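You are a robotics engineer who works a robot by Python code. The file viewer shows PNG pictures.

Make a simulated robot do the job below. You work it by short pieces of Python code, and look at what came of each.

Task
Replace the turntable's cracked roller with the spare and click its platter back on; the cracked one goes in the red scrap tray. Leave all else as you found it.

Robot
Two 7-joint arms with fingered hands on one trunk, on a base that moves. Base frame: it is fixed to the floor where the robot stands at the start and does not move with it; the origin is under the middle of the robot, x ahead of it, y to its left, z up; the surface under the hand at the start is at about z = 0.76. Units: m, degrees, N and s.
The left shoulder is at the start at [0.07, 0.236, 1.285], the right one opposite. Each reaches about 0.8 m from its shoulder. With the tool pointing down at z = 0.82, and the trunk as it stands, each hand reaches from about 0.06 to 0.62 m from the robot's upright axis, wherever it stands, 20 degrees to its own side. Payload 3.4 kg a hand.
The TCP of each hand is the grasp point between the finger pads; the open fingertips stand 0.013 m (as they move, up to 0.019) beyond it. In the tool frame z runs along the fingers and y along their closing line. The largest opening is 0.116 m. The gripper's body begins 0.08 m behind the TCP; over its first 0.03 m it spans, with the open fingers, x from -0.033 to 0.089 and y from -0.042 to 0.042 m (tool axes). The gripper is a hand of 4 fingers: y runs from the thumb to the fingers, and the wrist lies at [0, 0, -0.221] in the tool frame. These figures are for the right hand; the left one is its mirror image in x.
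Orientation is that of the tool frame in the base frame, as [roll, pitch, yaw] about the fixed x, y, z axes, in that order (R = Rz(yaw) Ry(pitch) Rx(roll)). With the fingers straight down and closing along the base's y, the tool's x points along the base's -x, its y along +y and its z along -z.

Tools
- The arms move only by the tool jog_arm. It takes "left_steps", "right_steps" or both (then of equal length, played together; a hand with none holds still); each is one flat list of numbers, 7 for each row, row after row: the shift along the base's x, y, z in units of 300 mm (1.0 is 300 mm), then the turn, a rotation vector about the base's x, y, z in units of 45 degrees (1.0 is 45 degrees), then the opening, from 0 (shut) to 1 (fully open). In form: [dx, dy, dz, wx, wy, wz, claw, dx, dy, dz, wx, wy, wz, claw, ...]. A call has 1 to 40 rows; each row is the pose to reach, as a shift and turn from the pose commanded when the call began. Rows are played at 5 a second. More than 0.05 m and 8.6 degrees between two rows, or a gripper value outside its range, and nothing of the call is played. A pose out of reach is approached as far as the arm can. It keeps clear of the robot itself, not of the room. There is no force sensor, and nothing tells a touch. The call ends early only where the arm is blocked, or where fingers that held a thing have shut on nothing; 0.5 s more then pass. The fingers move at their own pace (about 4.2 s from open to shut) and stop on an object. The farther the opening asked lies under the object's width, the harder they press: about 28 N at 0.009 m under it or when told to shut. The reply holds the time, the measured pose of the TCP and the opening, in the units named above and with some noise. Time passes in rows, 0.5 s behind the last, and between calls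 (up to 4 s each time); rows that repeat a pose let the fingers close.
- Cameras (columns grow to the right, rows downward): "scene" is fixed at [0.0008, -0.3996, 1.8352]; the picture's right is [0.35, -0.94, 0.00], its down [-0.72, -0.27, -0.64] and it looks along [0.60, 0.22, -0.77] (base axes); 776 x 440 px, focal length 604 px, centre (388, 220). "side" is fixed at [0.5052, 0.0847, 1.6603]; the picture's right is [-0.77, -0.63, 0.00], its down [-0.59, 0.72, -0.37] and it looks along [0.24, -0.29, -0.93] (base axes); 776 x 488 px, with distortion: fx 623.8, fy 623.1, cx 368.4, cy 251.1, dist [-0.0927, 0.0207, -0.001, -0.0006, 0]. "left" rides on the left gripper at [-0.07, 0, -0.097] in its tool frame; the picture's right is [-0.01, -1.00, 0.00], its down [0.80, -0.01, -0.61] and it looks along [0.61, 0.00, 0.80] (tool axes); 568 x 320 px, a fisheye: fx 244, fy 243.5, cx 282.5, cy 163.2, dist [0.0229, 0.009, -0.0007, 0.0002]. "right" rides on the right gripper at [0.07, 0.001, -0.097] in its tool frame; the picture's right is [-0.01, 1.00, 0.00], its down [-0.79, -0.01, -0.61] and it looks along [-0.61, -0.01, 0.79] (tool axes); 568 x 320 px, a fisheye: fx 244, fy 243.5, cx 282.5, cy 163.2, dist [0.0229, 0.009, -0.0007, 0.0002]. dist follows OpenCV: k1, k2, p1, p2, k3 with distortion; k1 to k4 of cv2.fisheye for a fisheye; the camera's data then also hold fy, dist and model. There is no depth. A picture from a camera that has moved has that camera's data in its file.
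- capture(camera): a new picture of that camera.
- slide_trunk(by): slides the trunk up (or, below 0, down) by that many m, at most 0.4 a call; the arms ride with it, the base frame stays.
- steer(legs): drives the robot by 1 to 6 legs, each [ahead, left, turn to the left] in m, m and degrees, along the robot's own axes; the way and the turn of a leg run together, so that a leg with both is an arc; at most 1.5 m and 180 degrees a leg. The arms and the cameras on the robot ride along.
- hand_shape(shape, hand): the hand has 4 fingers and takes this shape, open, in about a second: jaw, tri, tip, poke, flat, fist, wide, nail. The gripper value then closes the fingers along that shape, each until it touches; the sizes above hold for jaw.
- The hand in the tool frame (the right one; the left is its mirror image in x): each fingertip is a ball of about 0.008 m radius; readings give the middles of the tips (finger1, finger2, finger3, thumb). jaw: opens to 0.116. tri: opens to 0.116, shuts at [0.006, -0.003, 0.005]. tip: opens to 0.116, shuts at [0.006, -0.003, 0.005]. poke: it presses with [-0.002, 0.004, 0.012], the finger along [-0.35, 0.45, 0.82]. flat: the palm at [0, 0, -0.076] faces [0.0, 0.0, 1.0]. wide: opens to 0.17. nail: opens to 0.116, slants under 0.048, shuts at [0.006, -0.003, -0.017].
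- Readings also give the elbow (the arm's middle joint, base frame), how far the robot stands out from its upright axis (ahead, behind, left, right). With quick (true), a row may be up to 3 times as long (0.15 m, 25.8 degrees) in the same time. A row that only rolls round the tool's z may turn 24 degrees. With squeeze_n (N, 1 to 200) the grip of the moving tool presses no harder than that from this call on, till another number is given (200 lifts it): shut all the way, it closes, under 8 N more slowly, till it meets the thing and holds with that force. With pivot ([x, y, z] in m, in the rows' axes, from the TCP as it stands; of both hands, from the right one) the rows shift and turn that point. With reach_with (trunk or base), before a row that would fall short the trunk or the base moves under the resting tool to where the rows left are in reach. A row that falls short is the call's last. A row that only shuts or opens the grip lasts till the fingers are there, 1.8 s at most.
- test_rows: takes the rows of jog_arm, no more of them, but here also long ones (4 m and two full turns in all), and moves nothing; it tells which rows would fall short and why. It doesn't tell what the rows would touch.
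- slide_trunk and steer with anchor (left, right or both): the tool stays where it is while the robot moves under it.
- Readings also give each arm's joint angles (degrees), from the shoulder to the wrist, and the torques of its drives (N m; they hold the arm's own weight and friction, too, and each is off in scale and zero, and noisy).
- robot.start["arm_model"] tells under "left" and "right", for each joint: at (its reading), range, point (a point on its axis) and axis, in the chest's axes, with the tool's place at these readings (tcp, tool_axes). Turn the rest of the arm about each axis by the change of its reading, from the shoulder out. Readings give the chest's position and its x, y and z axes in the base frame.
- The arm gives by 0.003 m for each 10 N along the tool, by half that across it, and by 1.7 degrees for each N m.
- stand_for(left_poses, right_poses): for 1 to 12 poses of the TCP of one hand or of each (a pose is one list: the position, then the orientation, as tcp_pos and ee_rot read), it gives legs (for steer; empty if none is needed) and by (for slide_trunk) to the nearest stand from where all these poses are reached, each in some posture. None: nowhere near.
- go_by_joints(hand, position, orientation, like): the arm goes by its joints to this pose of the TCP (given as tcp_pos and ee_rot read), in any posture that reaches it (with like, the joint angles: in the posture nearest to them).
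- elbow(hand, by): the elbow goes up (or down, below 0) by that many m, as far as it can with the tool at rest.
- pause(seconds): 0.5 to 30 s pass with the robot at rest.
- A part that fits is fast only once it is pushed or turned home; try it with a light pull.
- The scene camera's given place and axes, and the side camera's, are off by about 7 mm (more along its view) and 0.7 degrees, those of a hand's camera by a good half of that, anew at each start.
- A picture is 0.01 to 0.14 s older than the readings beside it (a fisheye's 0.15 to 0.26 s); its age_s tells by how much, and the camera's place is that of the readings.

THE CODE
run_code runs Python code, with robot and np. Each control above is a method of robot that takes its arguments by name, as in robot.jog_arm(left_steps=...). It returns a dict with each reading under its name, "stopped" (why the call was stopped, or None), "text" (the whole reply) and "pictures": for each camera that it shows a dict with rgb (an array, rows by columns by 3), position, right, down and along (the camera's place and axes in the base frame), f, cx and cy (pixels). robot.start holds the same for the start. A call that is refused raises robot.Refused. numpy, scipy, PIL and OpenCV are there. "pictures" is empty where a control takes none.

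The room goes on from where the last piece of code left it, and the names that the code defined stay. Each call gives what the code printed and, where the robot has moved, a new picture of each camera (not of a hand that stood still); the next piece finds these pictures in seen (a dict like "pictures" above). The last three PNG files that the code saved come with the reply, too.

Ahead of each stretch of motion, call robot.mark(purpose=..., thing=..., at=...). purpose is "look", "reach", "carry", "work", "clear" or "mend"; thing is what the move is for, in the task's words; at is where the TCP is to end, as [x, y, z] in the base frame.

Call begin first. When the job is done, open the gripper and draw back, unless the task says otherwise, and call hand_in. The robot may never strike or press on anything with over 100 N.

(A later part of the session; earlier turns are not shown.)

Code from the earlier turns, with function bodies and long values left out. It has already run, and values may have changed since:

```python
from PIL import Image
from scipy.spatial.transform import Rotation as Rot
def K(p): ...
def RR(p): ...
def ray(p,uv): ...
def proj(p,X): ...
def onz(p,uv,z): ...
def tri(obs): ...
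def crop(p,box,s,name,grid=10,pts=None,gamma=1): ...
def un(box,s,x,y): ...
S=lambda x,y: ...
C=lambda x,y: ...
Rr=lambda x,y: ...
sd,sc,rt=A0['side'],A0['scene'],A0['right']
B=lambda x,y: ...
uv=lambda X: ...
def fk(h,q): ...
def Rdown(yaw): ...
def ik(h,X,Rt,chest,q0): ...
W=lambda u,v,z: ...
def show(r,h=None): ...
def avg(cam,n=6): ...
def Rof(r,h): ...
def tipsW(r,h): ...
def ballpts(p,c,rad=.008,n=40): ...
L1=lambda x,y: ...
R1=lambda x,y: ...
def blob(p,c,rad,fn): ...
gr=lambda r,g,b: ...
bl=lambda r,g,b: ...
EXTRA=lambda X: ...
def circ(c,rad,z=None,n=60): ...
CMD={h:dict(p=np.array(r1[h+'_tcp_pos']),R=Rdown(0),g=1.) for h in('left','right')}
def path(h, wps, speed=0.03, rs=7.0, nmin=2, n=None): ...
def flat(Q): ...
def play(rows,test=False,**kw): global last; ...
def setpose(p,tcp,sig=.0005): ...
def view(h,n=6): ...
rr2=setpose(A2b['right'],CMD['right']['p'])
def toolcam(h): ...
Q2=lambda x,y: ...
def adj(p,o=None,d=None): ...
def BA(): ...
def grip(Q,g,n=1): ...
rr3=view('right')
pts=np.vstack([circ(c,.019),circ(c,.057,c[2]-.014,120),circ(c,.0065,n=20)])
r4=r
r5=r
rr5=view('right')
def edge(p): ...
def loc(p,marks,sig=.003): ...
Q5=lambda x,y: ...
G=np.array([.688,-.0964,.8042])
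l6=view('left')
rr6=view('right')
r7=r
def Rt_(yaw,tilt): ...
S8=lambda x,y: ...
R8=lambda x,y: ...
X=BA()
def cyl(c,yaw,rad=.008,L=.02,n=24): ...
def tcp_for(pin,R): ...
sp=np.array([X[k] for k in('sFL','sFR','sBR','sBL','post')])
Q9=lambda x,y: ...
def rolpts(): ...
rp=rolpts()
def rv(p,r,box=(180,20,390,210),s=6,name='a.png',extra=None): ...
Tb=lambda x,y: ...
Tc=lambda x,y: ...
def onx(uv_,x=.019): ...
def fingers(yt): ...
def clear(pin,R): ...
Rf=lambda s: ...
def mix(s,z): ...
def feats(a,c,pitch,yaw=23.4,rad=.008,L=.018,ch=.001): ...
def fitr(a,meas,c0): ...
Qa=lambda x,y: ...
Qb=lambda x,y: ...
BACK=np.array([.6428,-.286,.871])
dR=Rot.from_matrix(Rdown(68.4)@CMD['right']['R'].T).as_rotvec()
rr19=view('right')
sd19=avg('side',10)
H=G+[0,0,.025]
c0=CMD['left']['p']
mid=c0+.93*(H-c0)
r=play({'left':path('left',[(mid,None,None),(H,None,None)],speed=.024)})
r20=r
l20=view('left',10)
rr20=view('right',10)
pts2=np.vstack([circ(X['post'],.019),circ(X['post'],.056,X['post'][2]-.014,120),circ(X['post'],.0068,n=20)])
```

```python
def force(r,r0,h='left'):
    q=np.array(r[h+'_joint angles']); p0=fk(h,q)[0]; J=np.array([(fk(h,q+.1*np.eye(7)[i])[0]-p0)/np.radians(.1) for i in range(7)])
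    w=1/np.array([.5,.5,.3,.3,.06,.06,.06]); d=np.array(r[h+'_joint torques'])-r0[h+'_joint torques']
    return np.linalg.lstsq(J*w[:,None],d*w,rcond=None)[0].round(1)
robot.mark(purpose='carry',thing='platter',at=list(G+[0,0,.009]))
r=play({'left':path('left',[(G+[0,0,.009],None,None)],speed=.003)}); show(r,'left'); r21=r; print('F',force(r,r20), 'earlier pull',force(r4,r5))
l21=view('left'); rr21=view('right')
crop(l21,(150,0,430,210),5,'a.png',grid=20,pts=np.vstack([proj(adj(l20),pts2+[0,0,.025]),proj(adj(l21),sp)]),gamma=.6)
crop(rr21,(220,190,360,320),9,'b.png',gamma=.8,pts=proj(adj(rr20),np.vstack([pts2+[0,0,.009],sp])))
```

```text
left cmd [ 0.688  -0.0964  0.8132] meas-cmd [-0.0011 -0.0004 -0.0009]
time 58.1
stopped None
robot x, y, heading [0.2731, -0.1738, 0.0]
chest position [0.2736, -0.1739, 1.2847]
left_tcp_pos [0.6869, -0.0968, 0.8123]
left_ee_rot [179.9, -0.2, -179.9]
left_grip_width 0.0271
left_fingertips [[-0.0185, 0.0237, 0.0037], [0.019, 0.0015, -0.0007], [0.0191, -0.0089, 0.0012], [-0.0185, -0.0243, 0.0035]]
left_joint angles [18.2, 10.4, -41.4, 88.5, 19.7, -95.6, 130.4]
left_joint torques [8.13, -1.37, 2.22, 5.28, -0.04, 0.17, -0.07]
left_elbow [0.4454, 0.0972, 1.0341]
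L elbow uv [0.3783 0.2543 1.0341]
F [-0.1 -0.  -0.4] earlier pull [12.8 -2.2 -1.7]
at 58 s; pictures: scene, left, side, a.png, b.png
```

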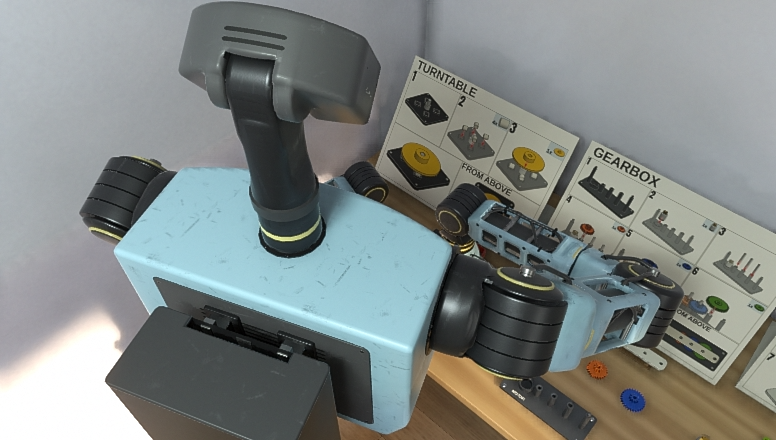

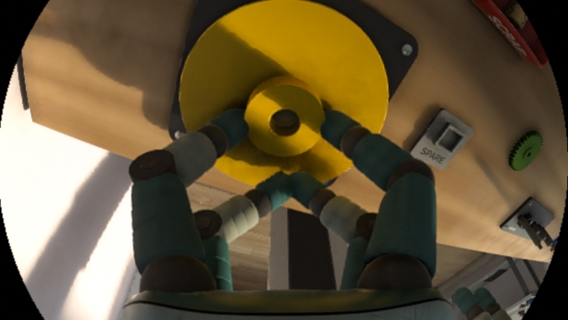

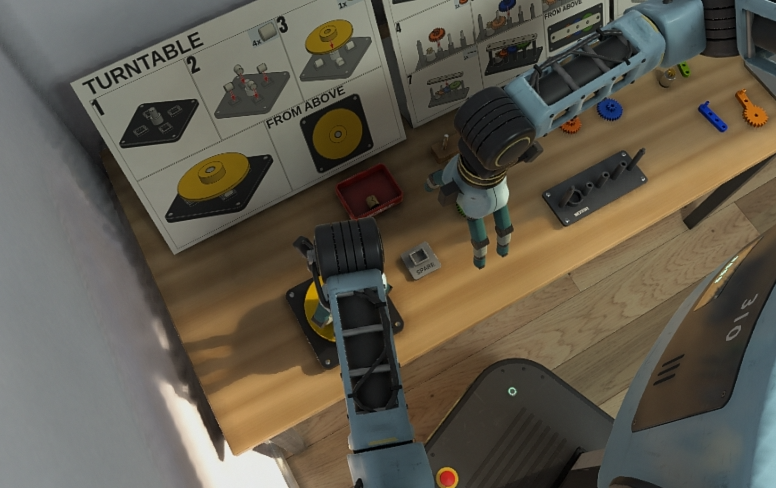

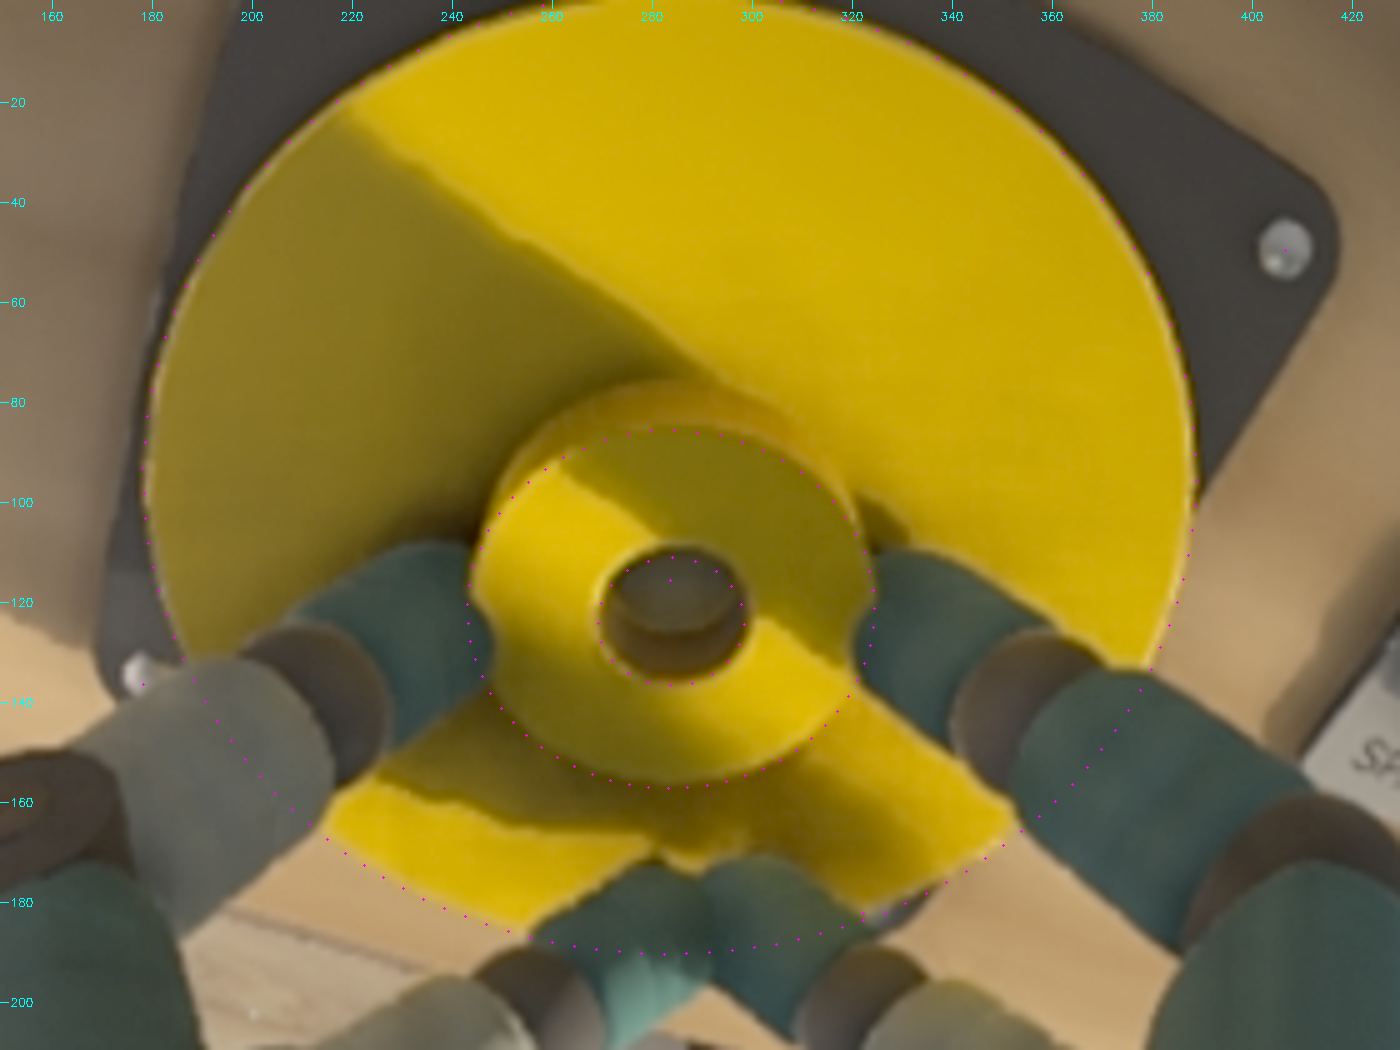

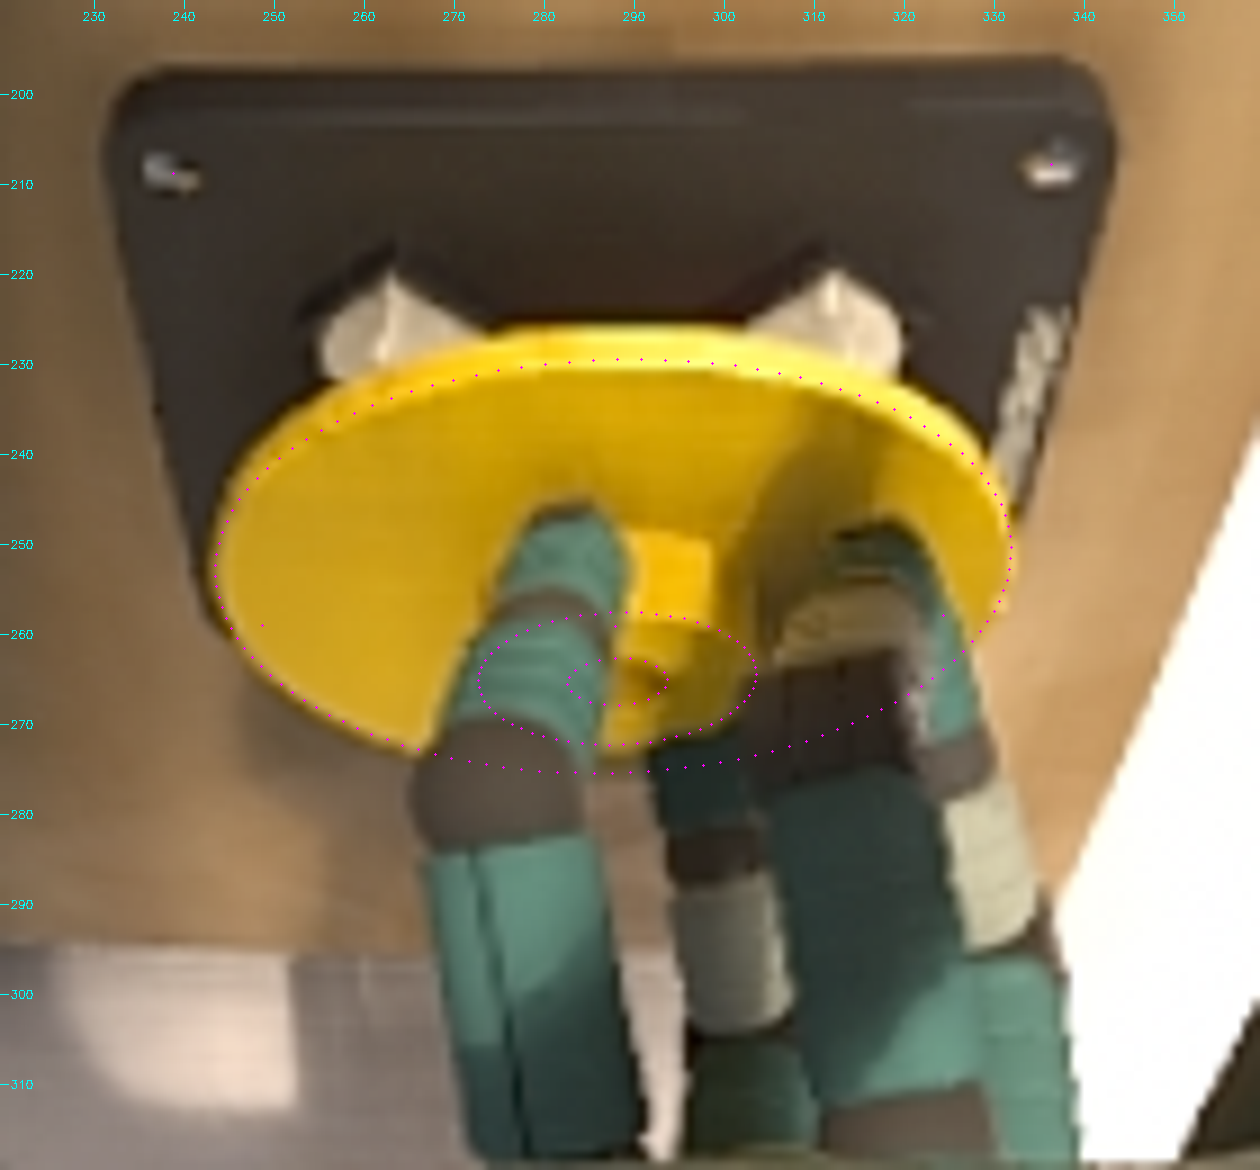

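```python
def edges(p):
    a=p['rgb'].astype(float)
    y=a[212:228,280:296,0].mean(1); t=(y[:3].mean()+y.max())/2; i=np.argmax(y>t); e=212+i-1+(t-y[i-1])/(y[i]-y[i-1])
    y=a[190:202,270:305,0].mean(1); t=(y[3:5].mean()+y.min())/2; i=np.argmax(y<t); b=190+i-1+(t-y[i-1])/(y[i]-y[i-1])
    return round(e,2),round(b,2),round(e-b,2)
robot.mark(purpose='work',thing='platter',at=list(G+[0,0,-.007]))
r=play({'left':path('left',[(G+[0,0,-.007],None,None)],speed=.0028)}); show(r,'left'); r22=r; print('F',force(r,r21))
l22=view('left'); rr22=view('right')
print('home',edges(rr2),edges(rr3),'on catch',edges(rr5),edges(rr6),'now',edges(rr22))
crop(l22,(220,70,350,180),9,'a.png',grid=20,gamma=.6)
crop(rr22,(220,190,360,320),9,'b.png',gamma=.8,pts=proj(adj(rr20),np.vstack([pts2,sp])))
```

```text
left cmd [ 0.688  -0.0964  0.7972] meas-cmd [-0.0005 -0.001   0.008 ]
time 60.3
stopped None
robot x, y, heading [0.273, -0.1738, 0.0]
chest position [0.2702, -0.1741, 1.2847]
left_tcp_pos [0.6875, -0.0974, 0.8052]
left_ee_rot [180.0, 0.6, -179.9]
left_grip_width 0.0272
left_fingertips [[-0.0185, 0.0237, 0.0037], [0.019, 0.0015, -0.0007], [0.0191, -0.0089, 0.0012], [-0.018, -0.0232, 0.0044]]
left_joint angles [18.0, 10.0, -41.6, 86.7, 18.9, -93.4, 130.2]
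left_joint torques [3.24, 0.34, 0.63, -0.31, -0.24, 0.63, -0.1]
left_elbow [0.4452, 0.0906, 1.0326]
L elbow uv [0.3806 0.2481 1.0326]
F [  2.5  -0.8 -19.2]
home (np.float64(219.61), np.float64(196.16), np.float64(23.45)) (np.float64(219.72), np.float64(196.23), np.float64(23.49)) on catch (np.float64(220.48), np.float64(196.38), np.float64(24.1)) (np.float64(220.1), np.float64(196.58), np.float64(23.52)) now (np.float64(220.12), np.float64(196.97), np.float64(23.16))
at 60 s; pictures: scene, left, side, a.png, b.png
```

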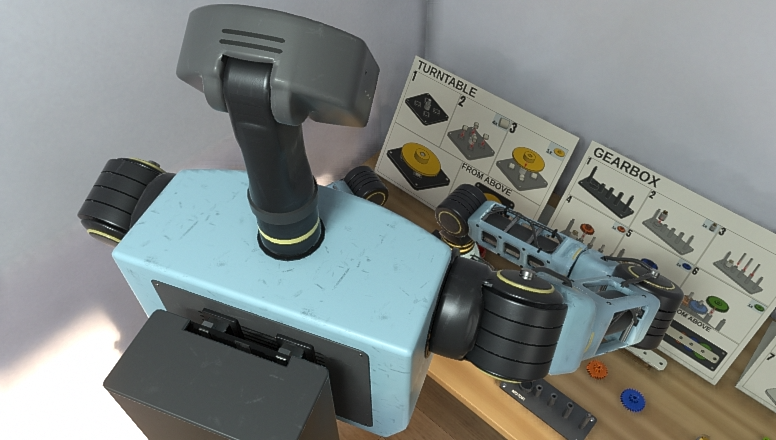

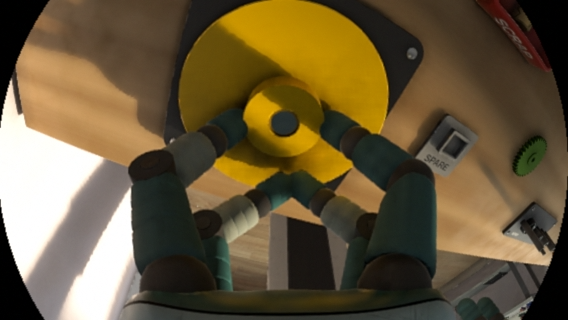

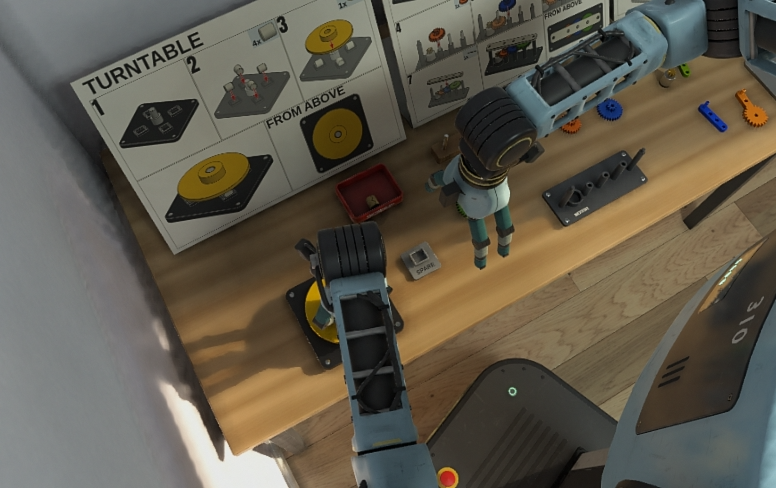

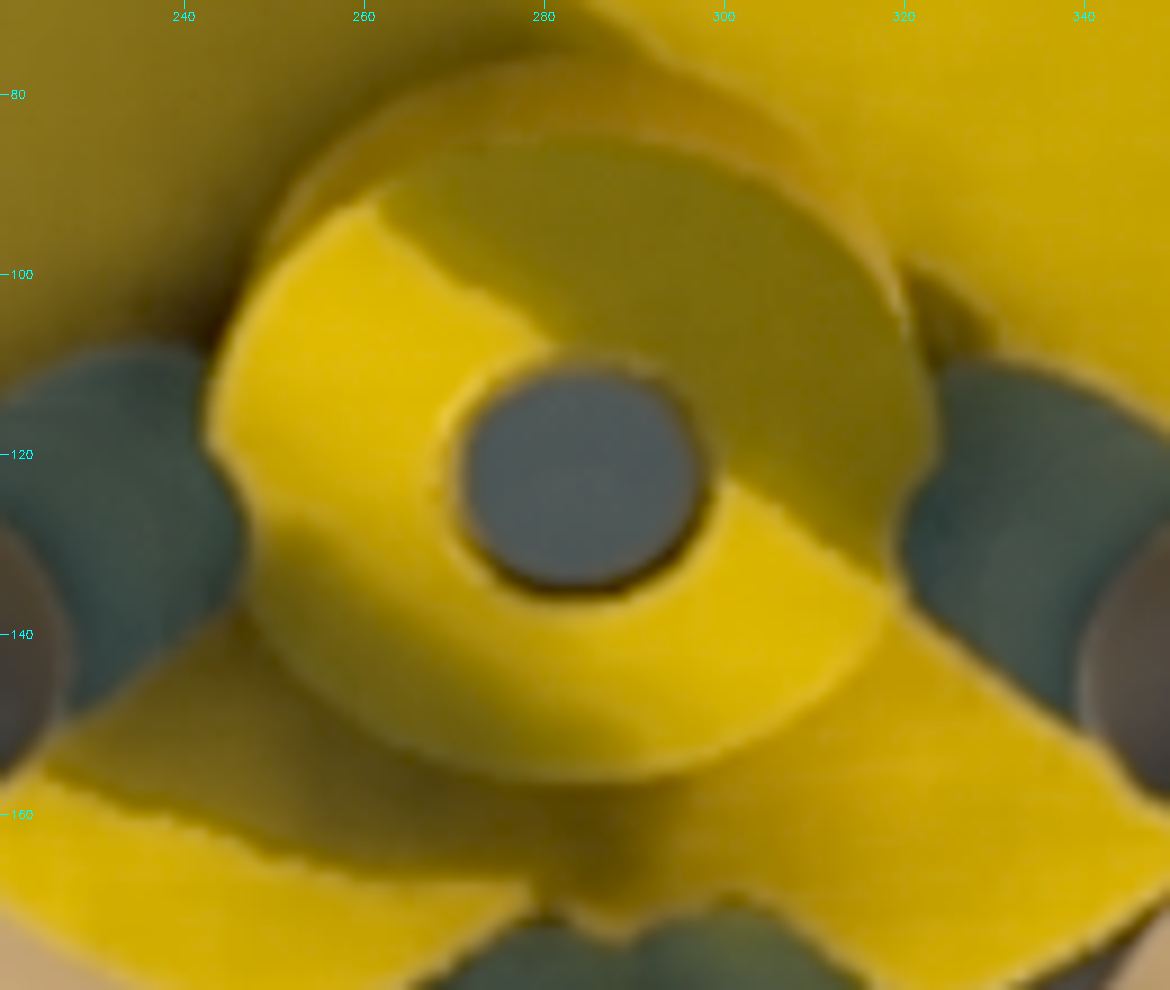

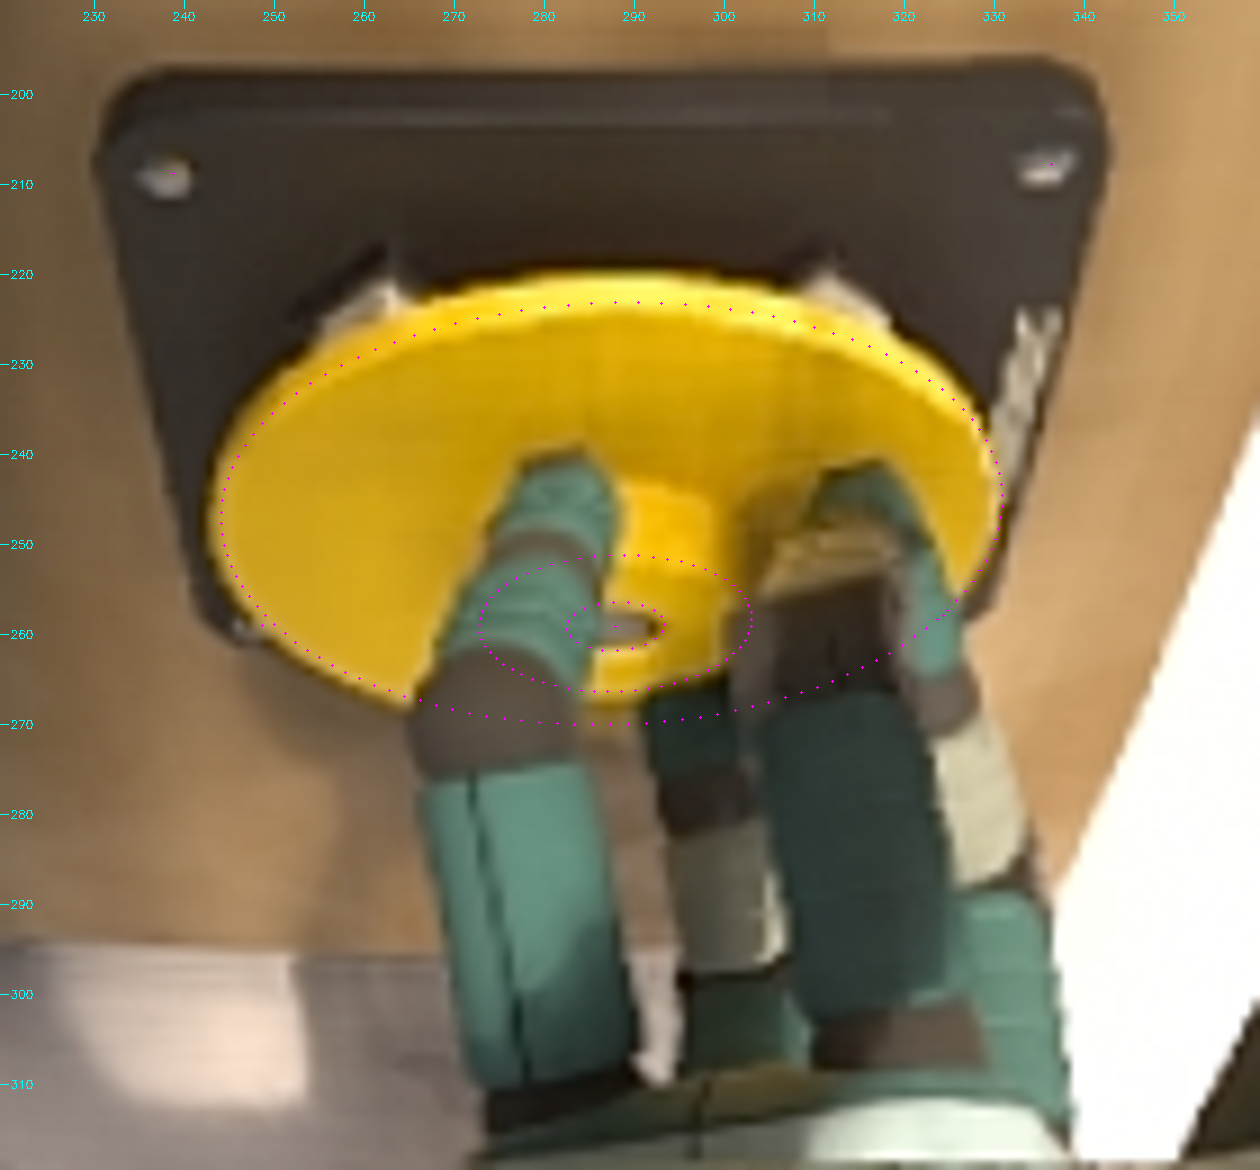

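```python
robot.mark(purpose='work',thing='platter',at=list(G+[0,0,.0018]))
r=play({'left':path('left',[(G+[0,0,.0018],None,None)],speed=.0028)}); show(r,'left'); r23=r; print('F',force(r,r21),force(r,r7))
l23=view('left'); rr23=view('right')
print('now',edges(rr23))
crop(l23,(220,70,350,180),9,'a.png',grid=20,gamma=.6)
crop(rr23,(220,190,360,320),9,'b.png',gamma=.8,pts=proj(adj(rr20),np.vstack([pts2,sp])))
```

```text
left cmd [ 0.688  -0.0964  0.806 ] meas-cmd [-0.0004 -0.001  -0.0004]
time 61.4
stopped None
robot x, y, heading [0.2731, -0.1739, 0.0]
chest position [0.274, -0.1733, 1.285]
left_tcp_pos [0.6876, -0.0974, 0.8056]
left_ee_rot [179.9, -0.1, -179.9]
left_grip_width 0.027
left_fingertips [[-0.0185, 0.0237, 0.0037], [0.019, 0.0015, -0.0007], [0.0191, -0.0089, 0.0012], [-0.018, -0.0232, 0.0044]]
left_joint angles [18.0, 10.0, -41.4, 87.0, 19.2, -94.2, 130.1]
left_joint torques [9.28, -1.32, 3.03, 5.22, -0.39, 0.16, -0.06]
left_elbow [0.4475, 0.0931, 1.0318]
L elbow uv [0.3818 0.2513 1.0318]
F [1.  1.2 1.3] [1.2 1.1 0.7]
now (np.float64(220.11), np.float64(196.66), np.float64(23.45))
at 61 s; pictures: scene, side, a.png, b.png
```

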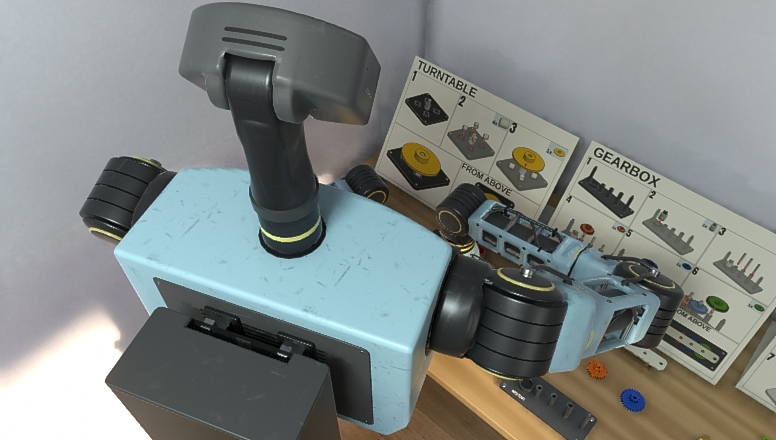

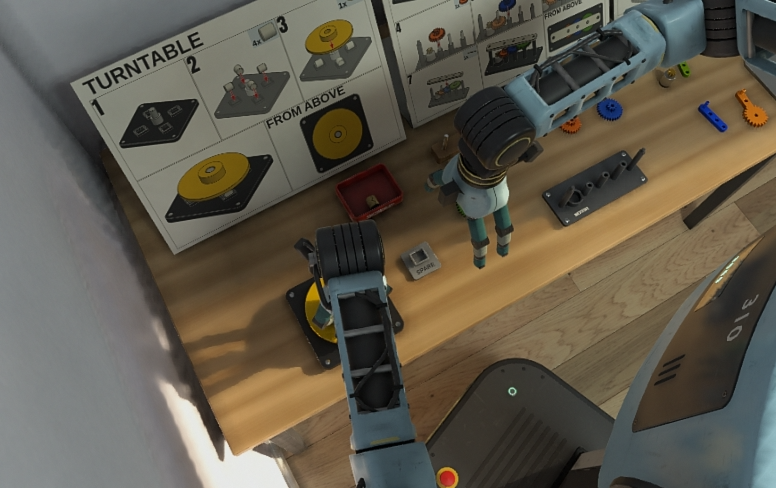

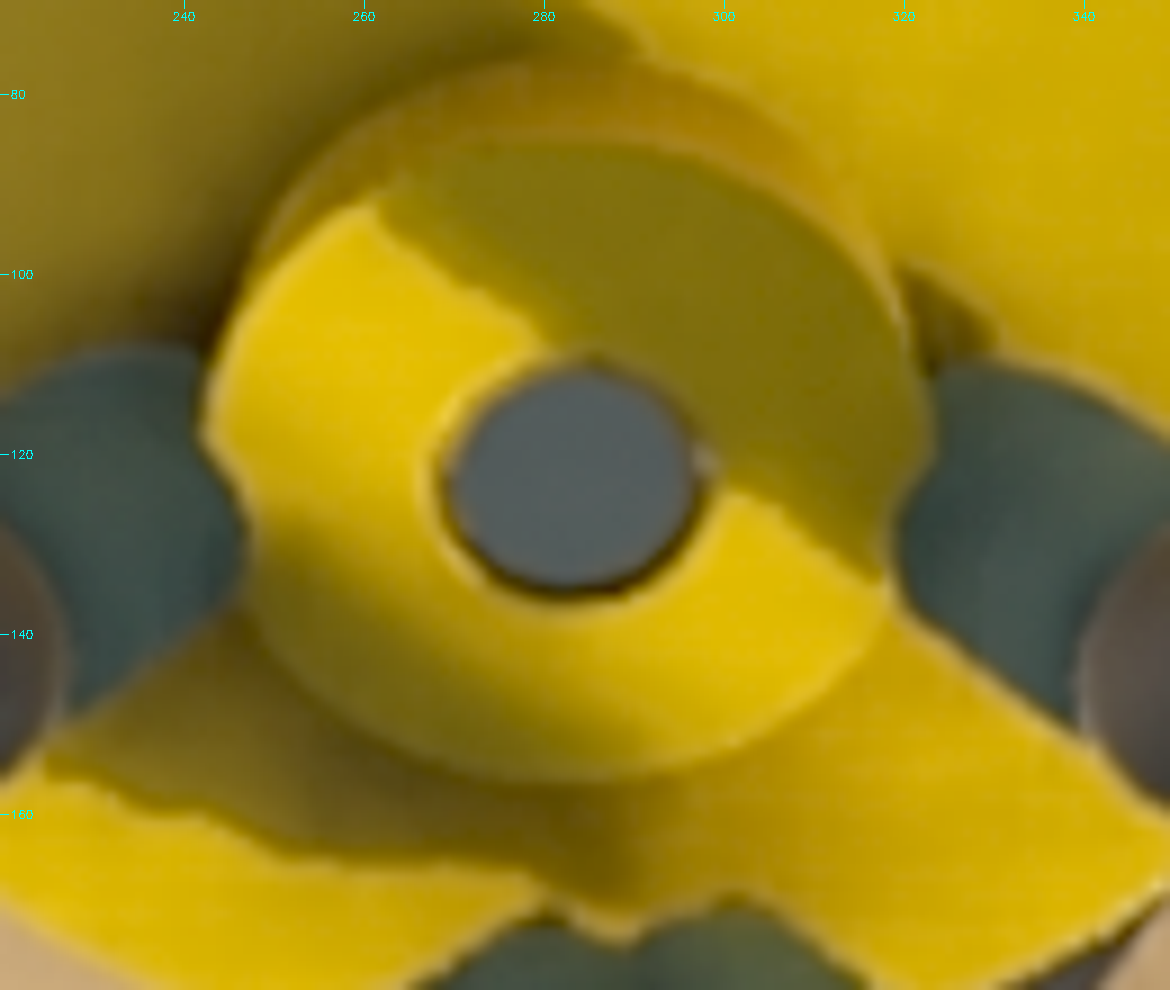

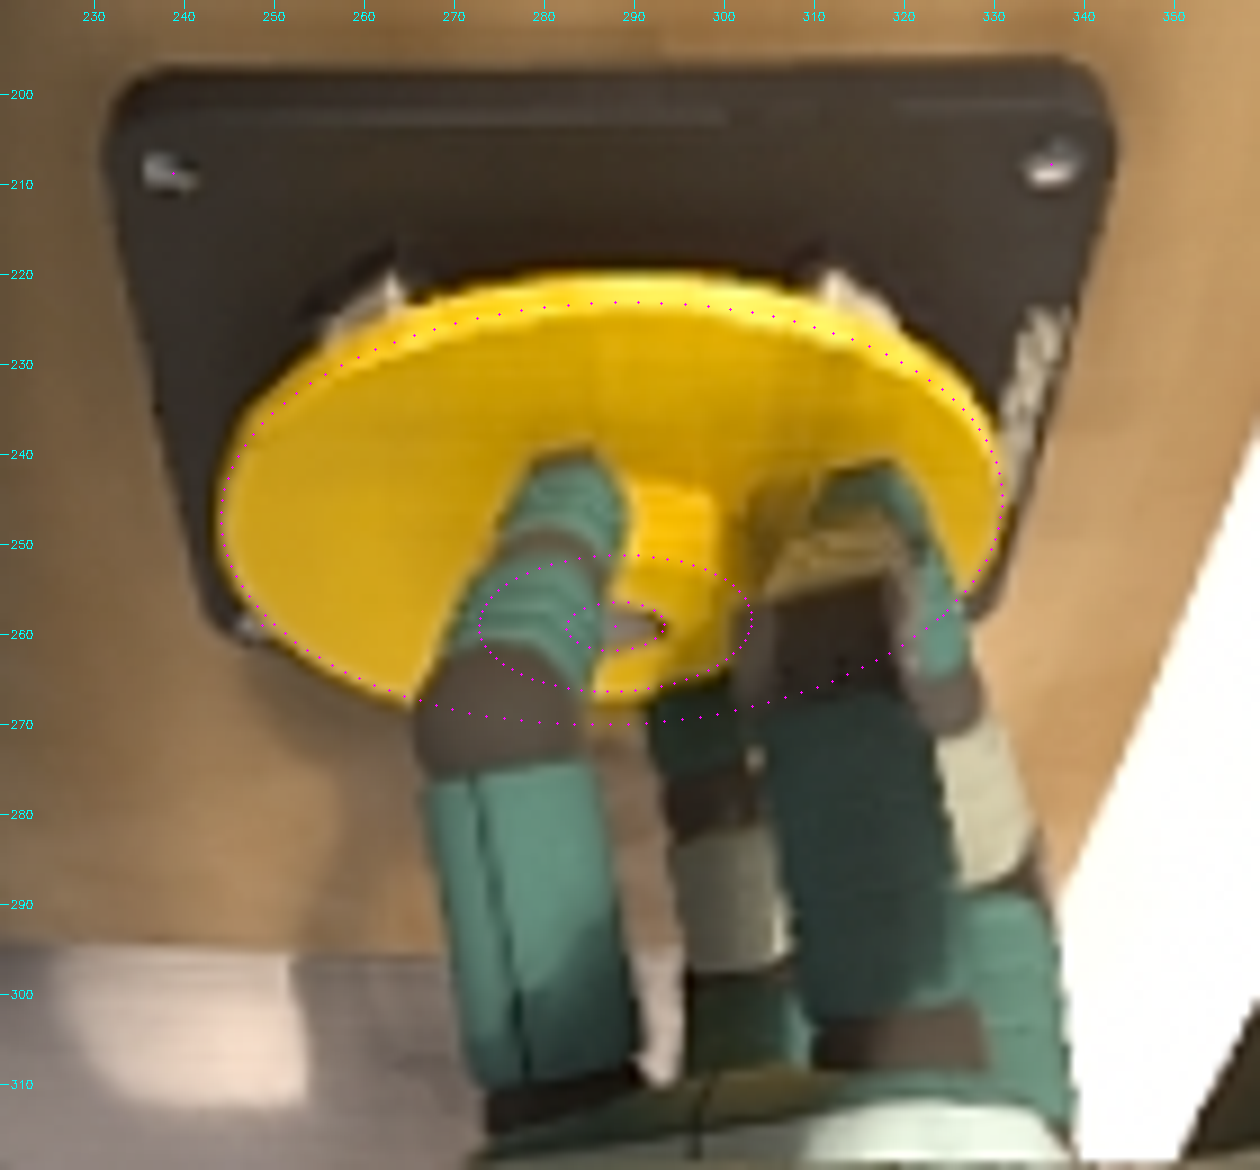

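```python
robot.mark(purpose='work',thing='platter',at=list(G+[0,0,.0032]))
r=play({'left':np.array([[0,0,.0014,0,0,0,0]])}); show(r,'left'); r24=r; print('F',force(r,r21),force(r,r7))
l24=view('left'); rr24=view('right')
print('now',edges(rr24))
crop(l24,(220,70,350,180),9,'a.png',grid=20,gamma=.6)
crop(rr24,(220,190,360,320),9,'b.png',gamma=.8,pts=proj(adj(rr20),np.vstack([pts2,sp])))
```

```text
left cmd [ 0.688  -0.0964  0.8074] meas-cmd [-0.0004 -0.0009 -0.0017]
time 61.8
stopped None
robot x, y, heading [0.2731, -0.1739, 0.0]
chest position [0.2742, -0.1734, 1.2851]
left_tcp_pos [0.6876, -0.0973, 0.8057]
left_ee_rot [179.9, -0.2, -179.9]
left_grip_width 0.027
left_fingertips [[-0.0185, 0.0237, 0.0037], [0.019, 0.0015, -0.0007], [0.0191, -0.0089, 0.0012], [-0.018, -0.0232, 0.0044]]
left_joint angles [18.0, 10.0, -41.4, 87.0, 19.3, -94.3, 130.0]
left_joint torques [10.53, -1.72, 3.27, 5.85, -0.54, 0.08, -0.06]
left_elbow [0.4476, 0.0921, 1.0314]
L elbow uv [0.3823 0.2504 1.0314]
F [1.2 1.9 4.1] [1.3 1.7 3.6]
now (np.float64(220.11), np.float64(196.55), np.float64(23.55))
at 62 s; pictures: scene, side, a.png, b.png
```

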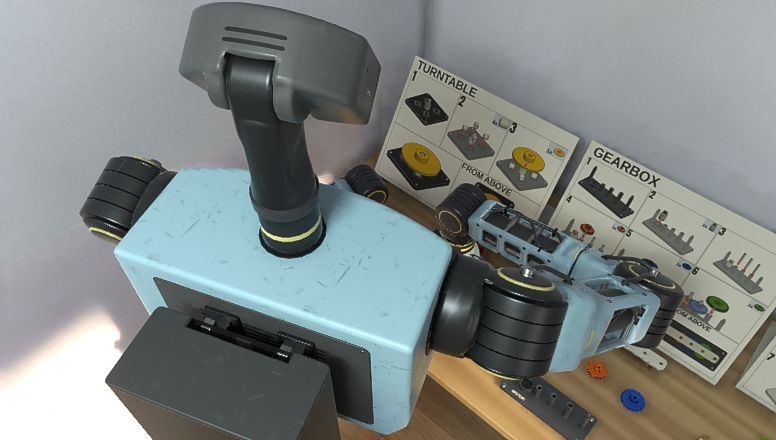

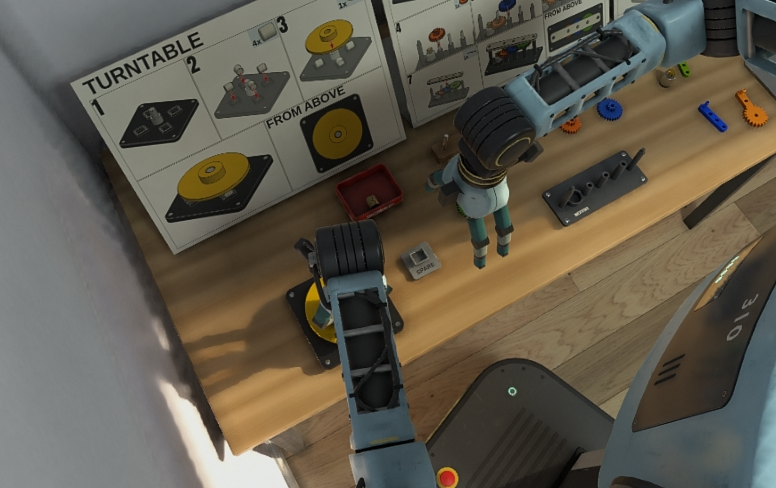

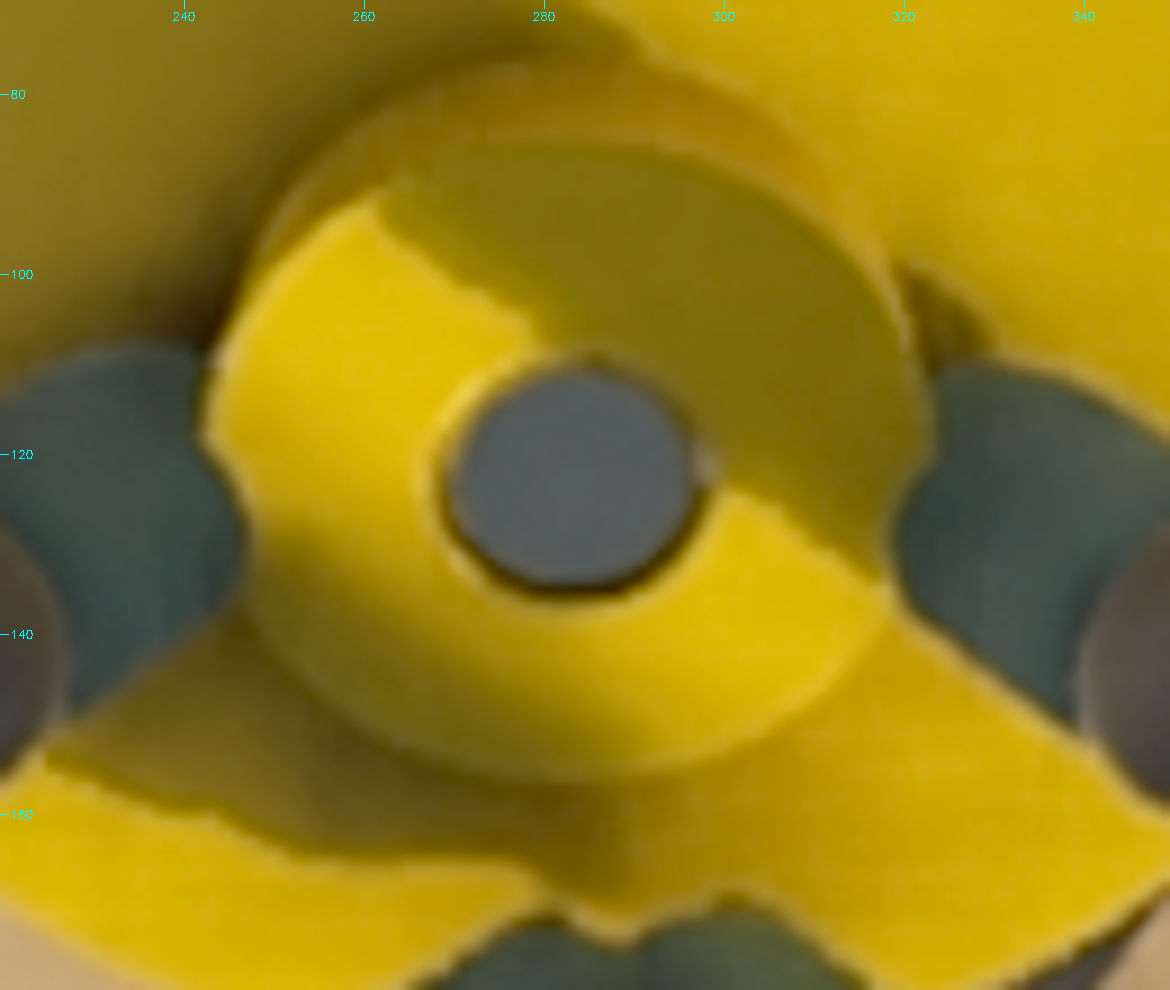

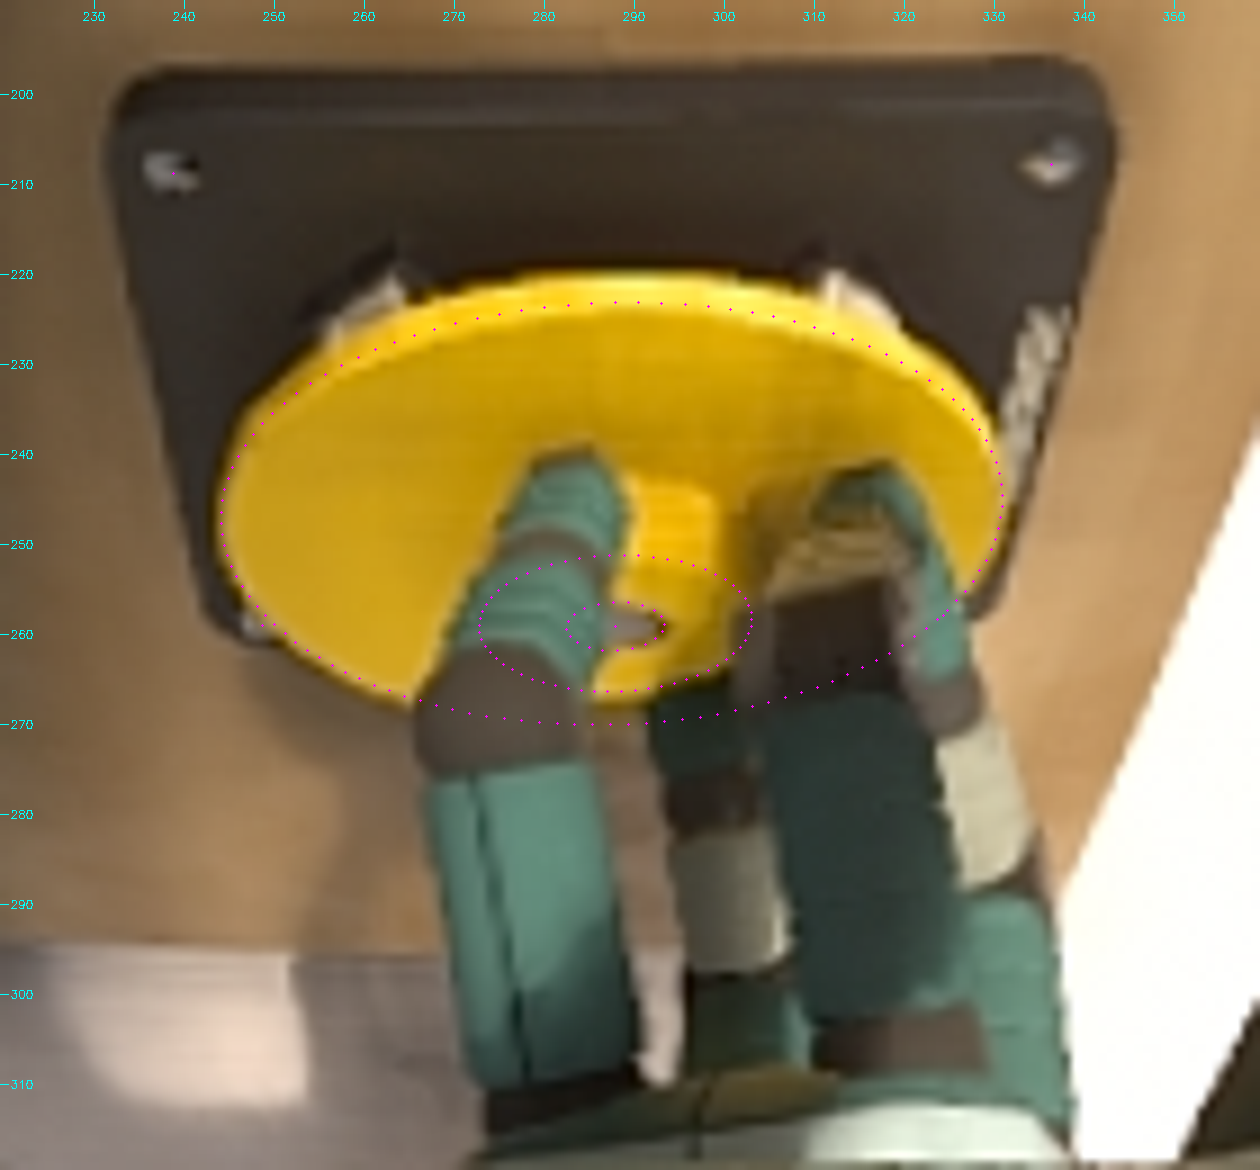

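```python
END=W(.545,.185,.885)
robot.mark(purpose='clear',thing='platter',at=list(END))
c0=CMD['left']['p'].copy(); o=.054/.116
q1=np.array([[0,0,-.0018,0,0,0,0],[0,0,-.0018,0,0,0,o]])
CMD['left']['p']=c0+[0,0,-.0018]; CMD['left']['g']=o
q2=path('left',[(c0+[0,0,.03],None,.08),(END,None,.116)],speed=.024)
CMD['left']['p']=c0; CMD['left']['g']=0
r=play({'left':np.vstack([q1,q2+[0,0,-.0018,0,0,0,0]])}); show(r); r25=r
rr25=view('right'); sd25=avg('side',10); print(edges(rr25))
crop(rr25,(220,190,360,290),9,'a.png',gamma=.8,pts=proj(adj(rr20),np.vstack([pts2,sp])))
Image.fromarray(np.vstack([sd['rgb'][0:390,60:776],sd25['rgb'][0:390,60:776]])).resize((1289,1404),Image.BICUBIC).save('b.png')
```

```text
left cmd [ 0.5748 -0.0286  0.885 ] meas-cmd [-0.0007  0.0007 -0.0011]
time 65.4
stopped None
robot x, y, heading [0.2731, -0.1738, 0.0]
chest position [0.2747, -0.1742, 1.284]
left_tcp_pos [0.5741, -0.0279, 0.8839]
left_ee_rot [-180.0, 0.0, -179.9]
left_grip_width 0.1154
left_fingertips [[-0.0194, 0.0661, 0.0045], [0.019, 0.0656, 0.0052], [0.0188, -0.0664, 0.0043], [-0.0196, -0.0663, 0.0039]]
left_joint angles [-1.1, 28.3, -35.0, 127.9, 23.4, -108.3, 136.6]
left_joint torques [4.63, 0.55, 2.02, 4.73, 0.04, 0.05, -0.03]
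left_elbow [0.3612, 0.1809, 1.0373]
right_tcp_pos [0.6429, -0.2865, 0.8693]
right_ee_rot [-180.0, 0.0, -111.7]
right_grip_width 0.1156
right_fingertips [[0.019, 0.0657, 0.0049], [-0.0193, 0.0647, 0.0048], [-0.0192, -0.0663, 0.0048], [0.0189, -0.0667, 0.0046]]
right_joint angles [49.8, 39.6, -81.8, 110.6, 54.9, -84.1, -87.7]
right_joint torques [9.6, 0.03, 4.37, 3.42, -0.26, -0.01, -0.04]
right_elbow [0.5171, -0.56, 1.1381]
L elbow uv [0.2692 0.3012 1.0373]
(np.float64(220.08), np.float64(196.36), np.float64(23.72))
at 65 s; pictures: scene, left, side, a.png, b.png
```

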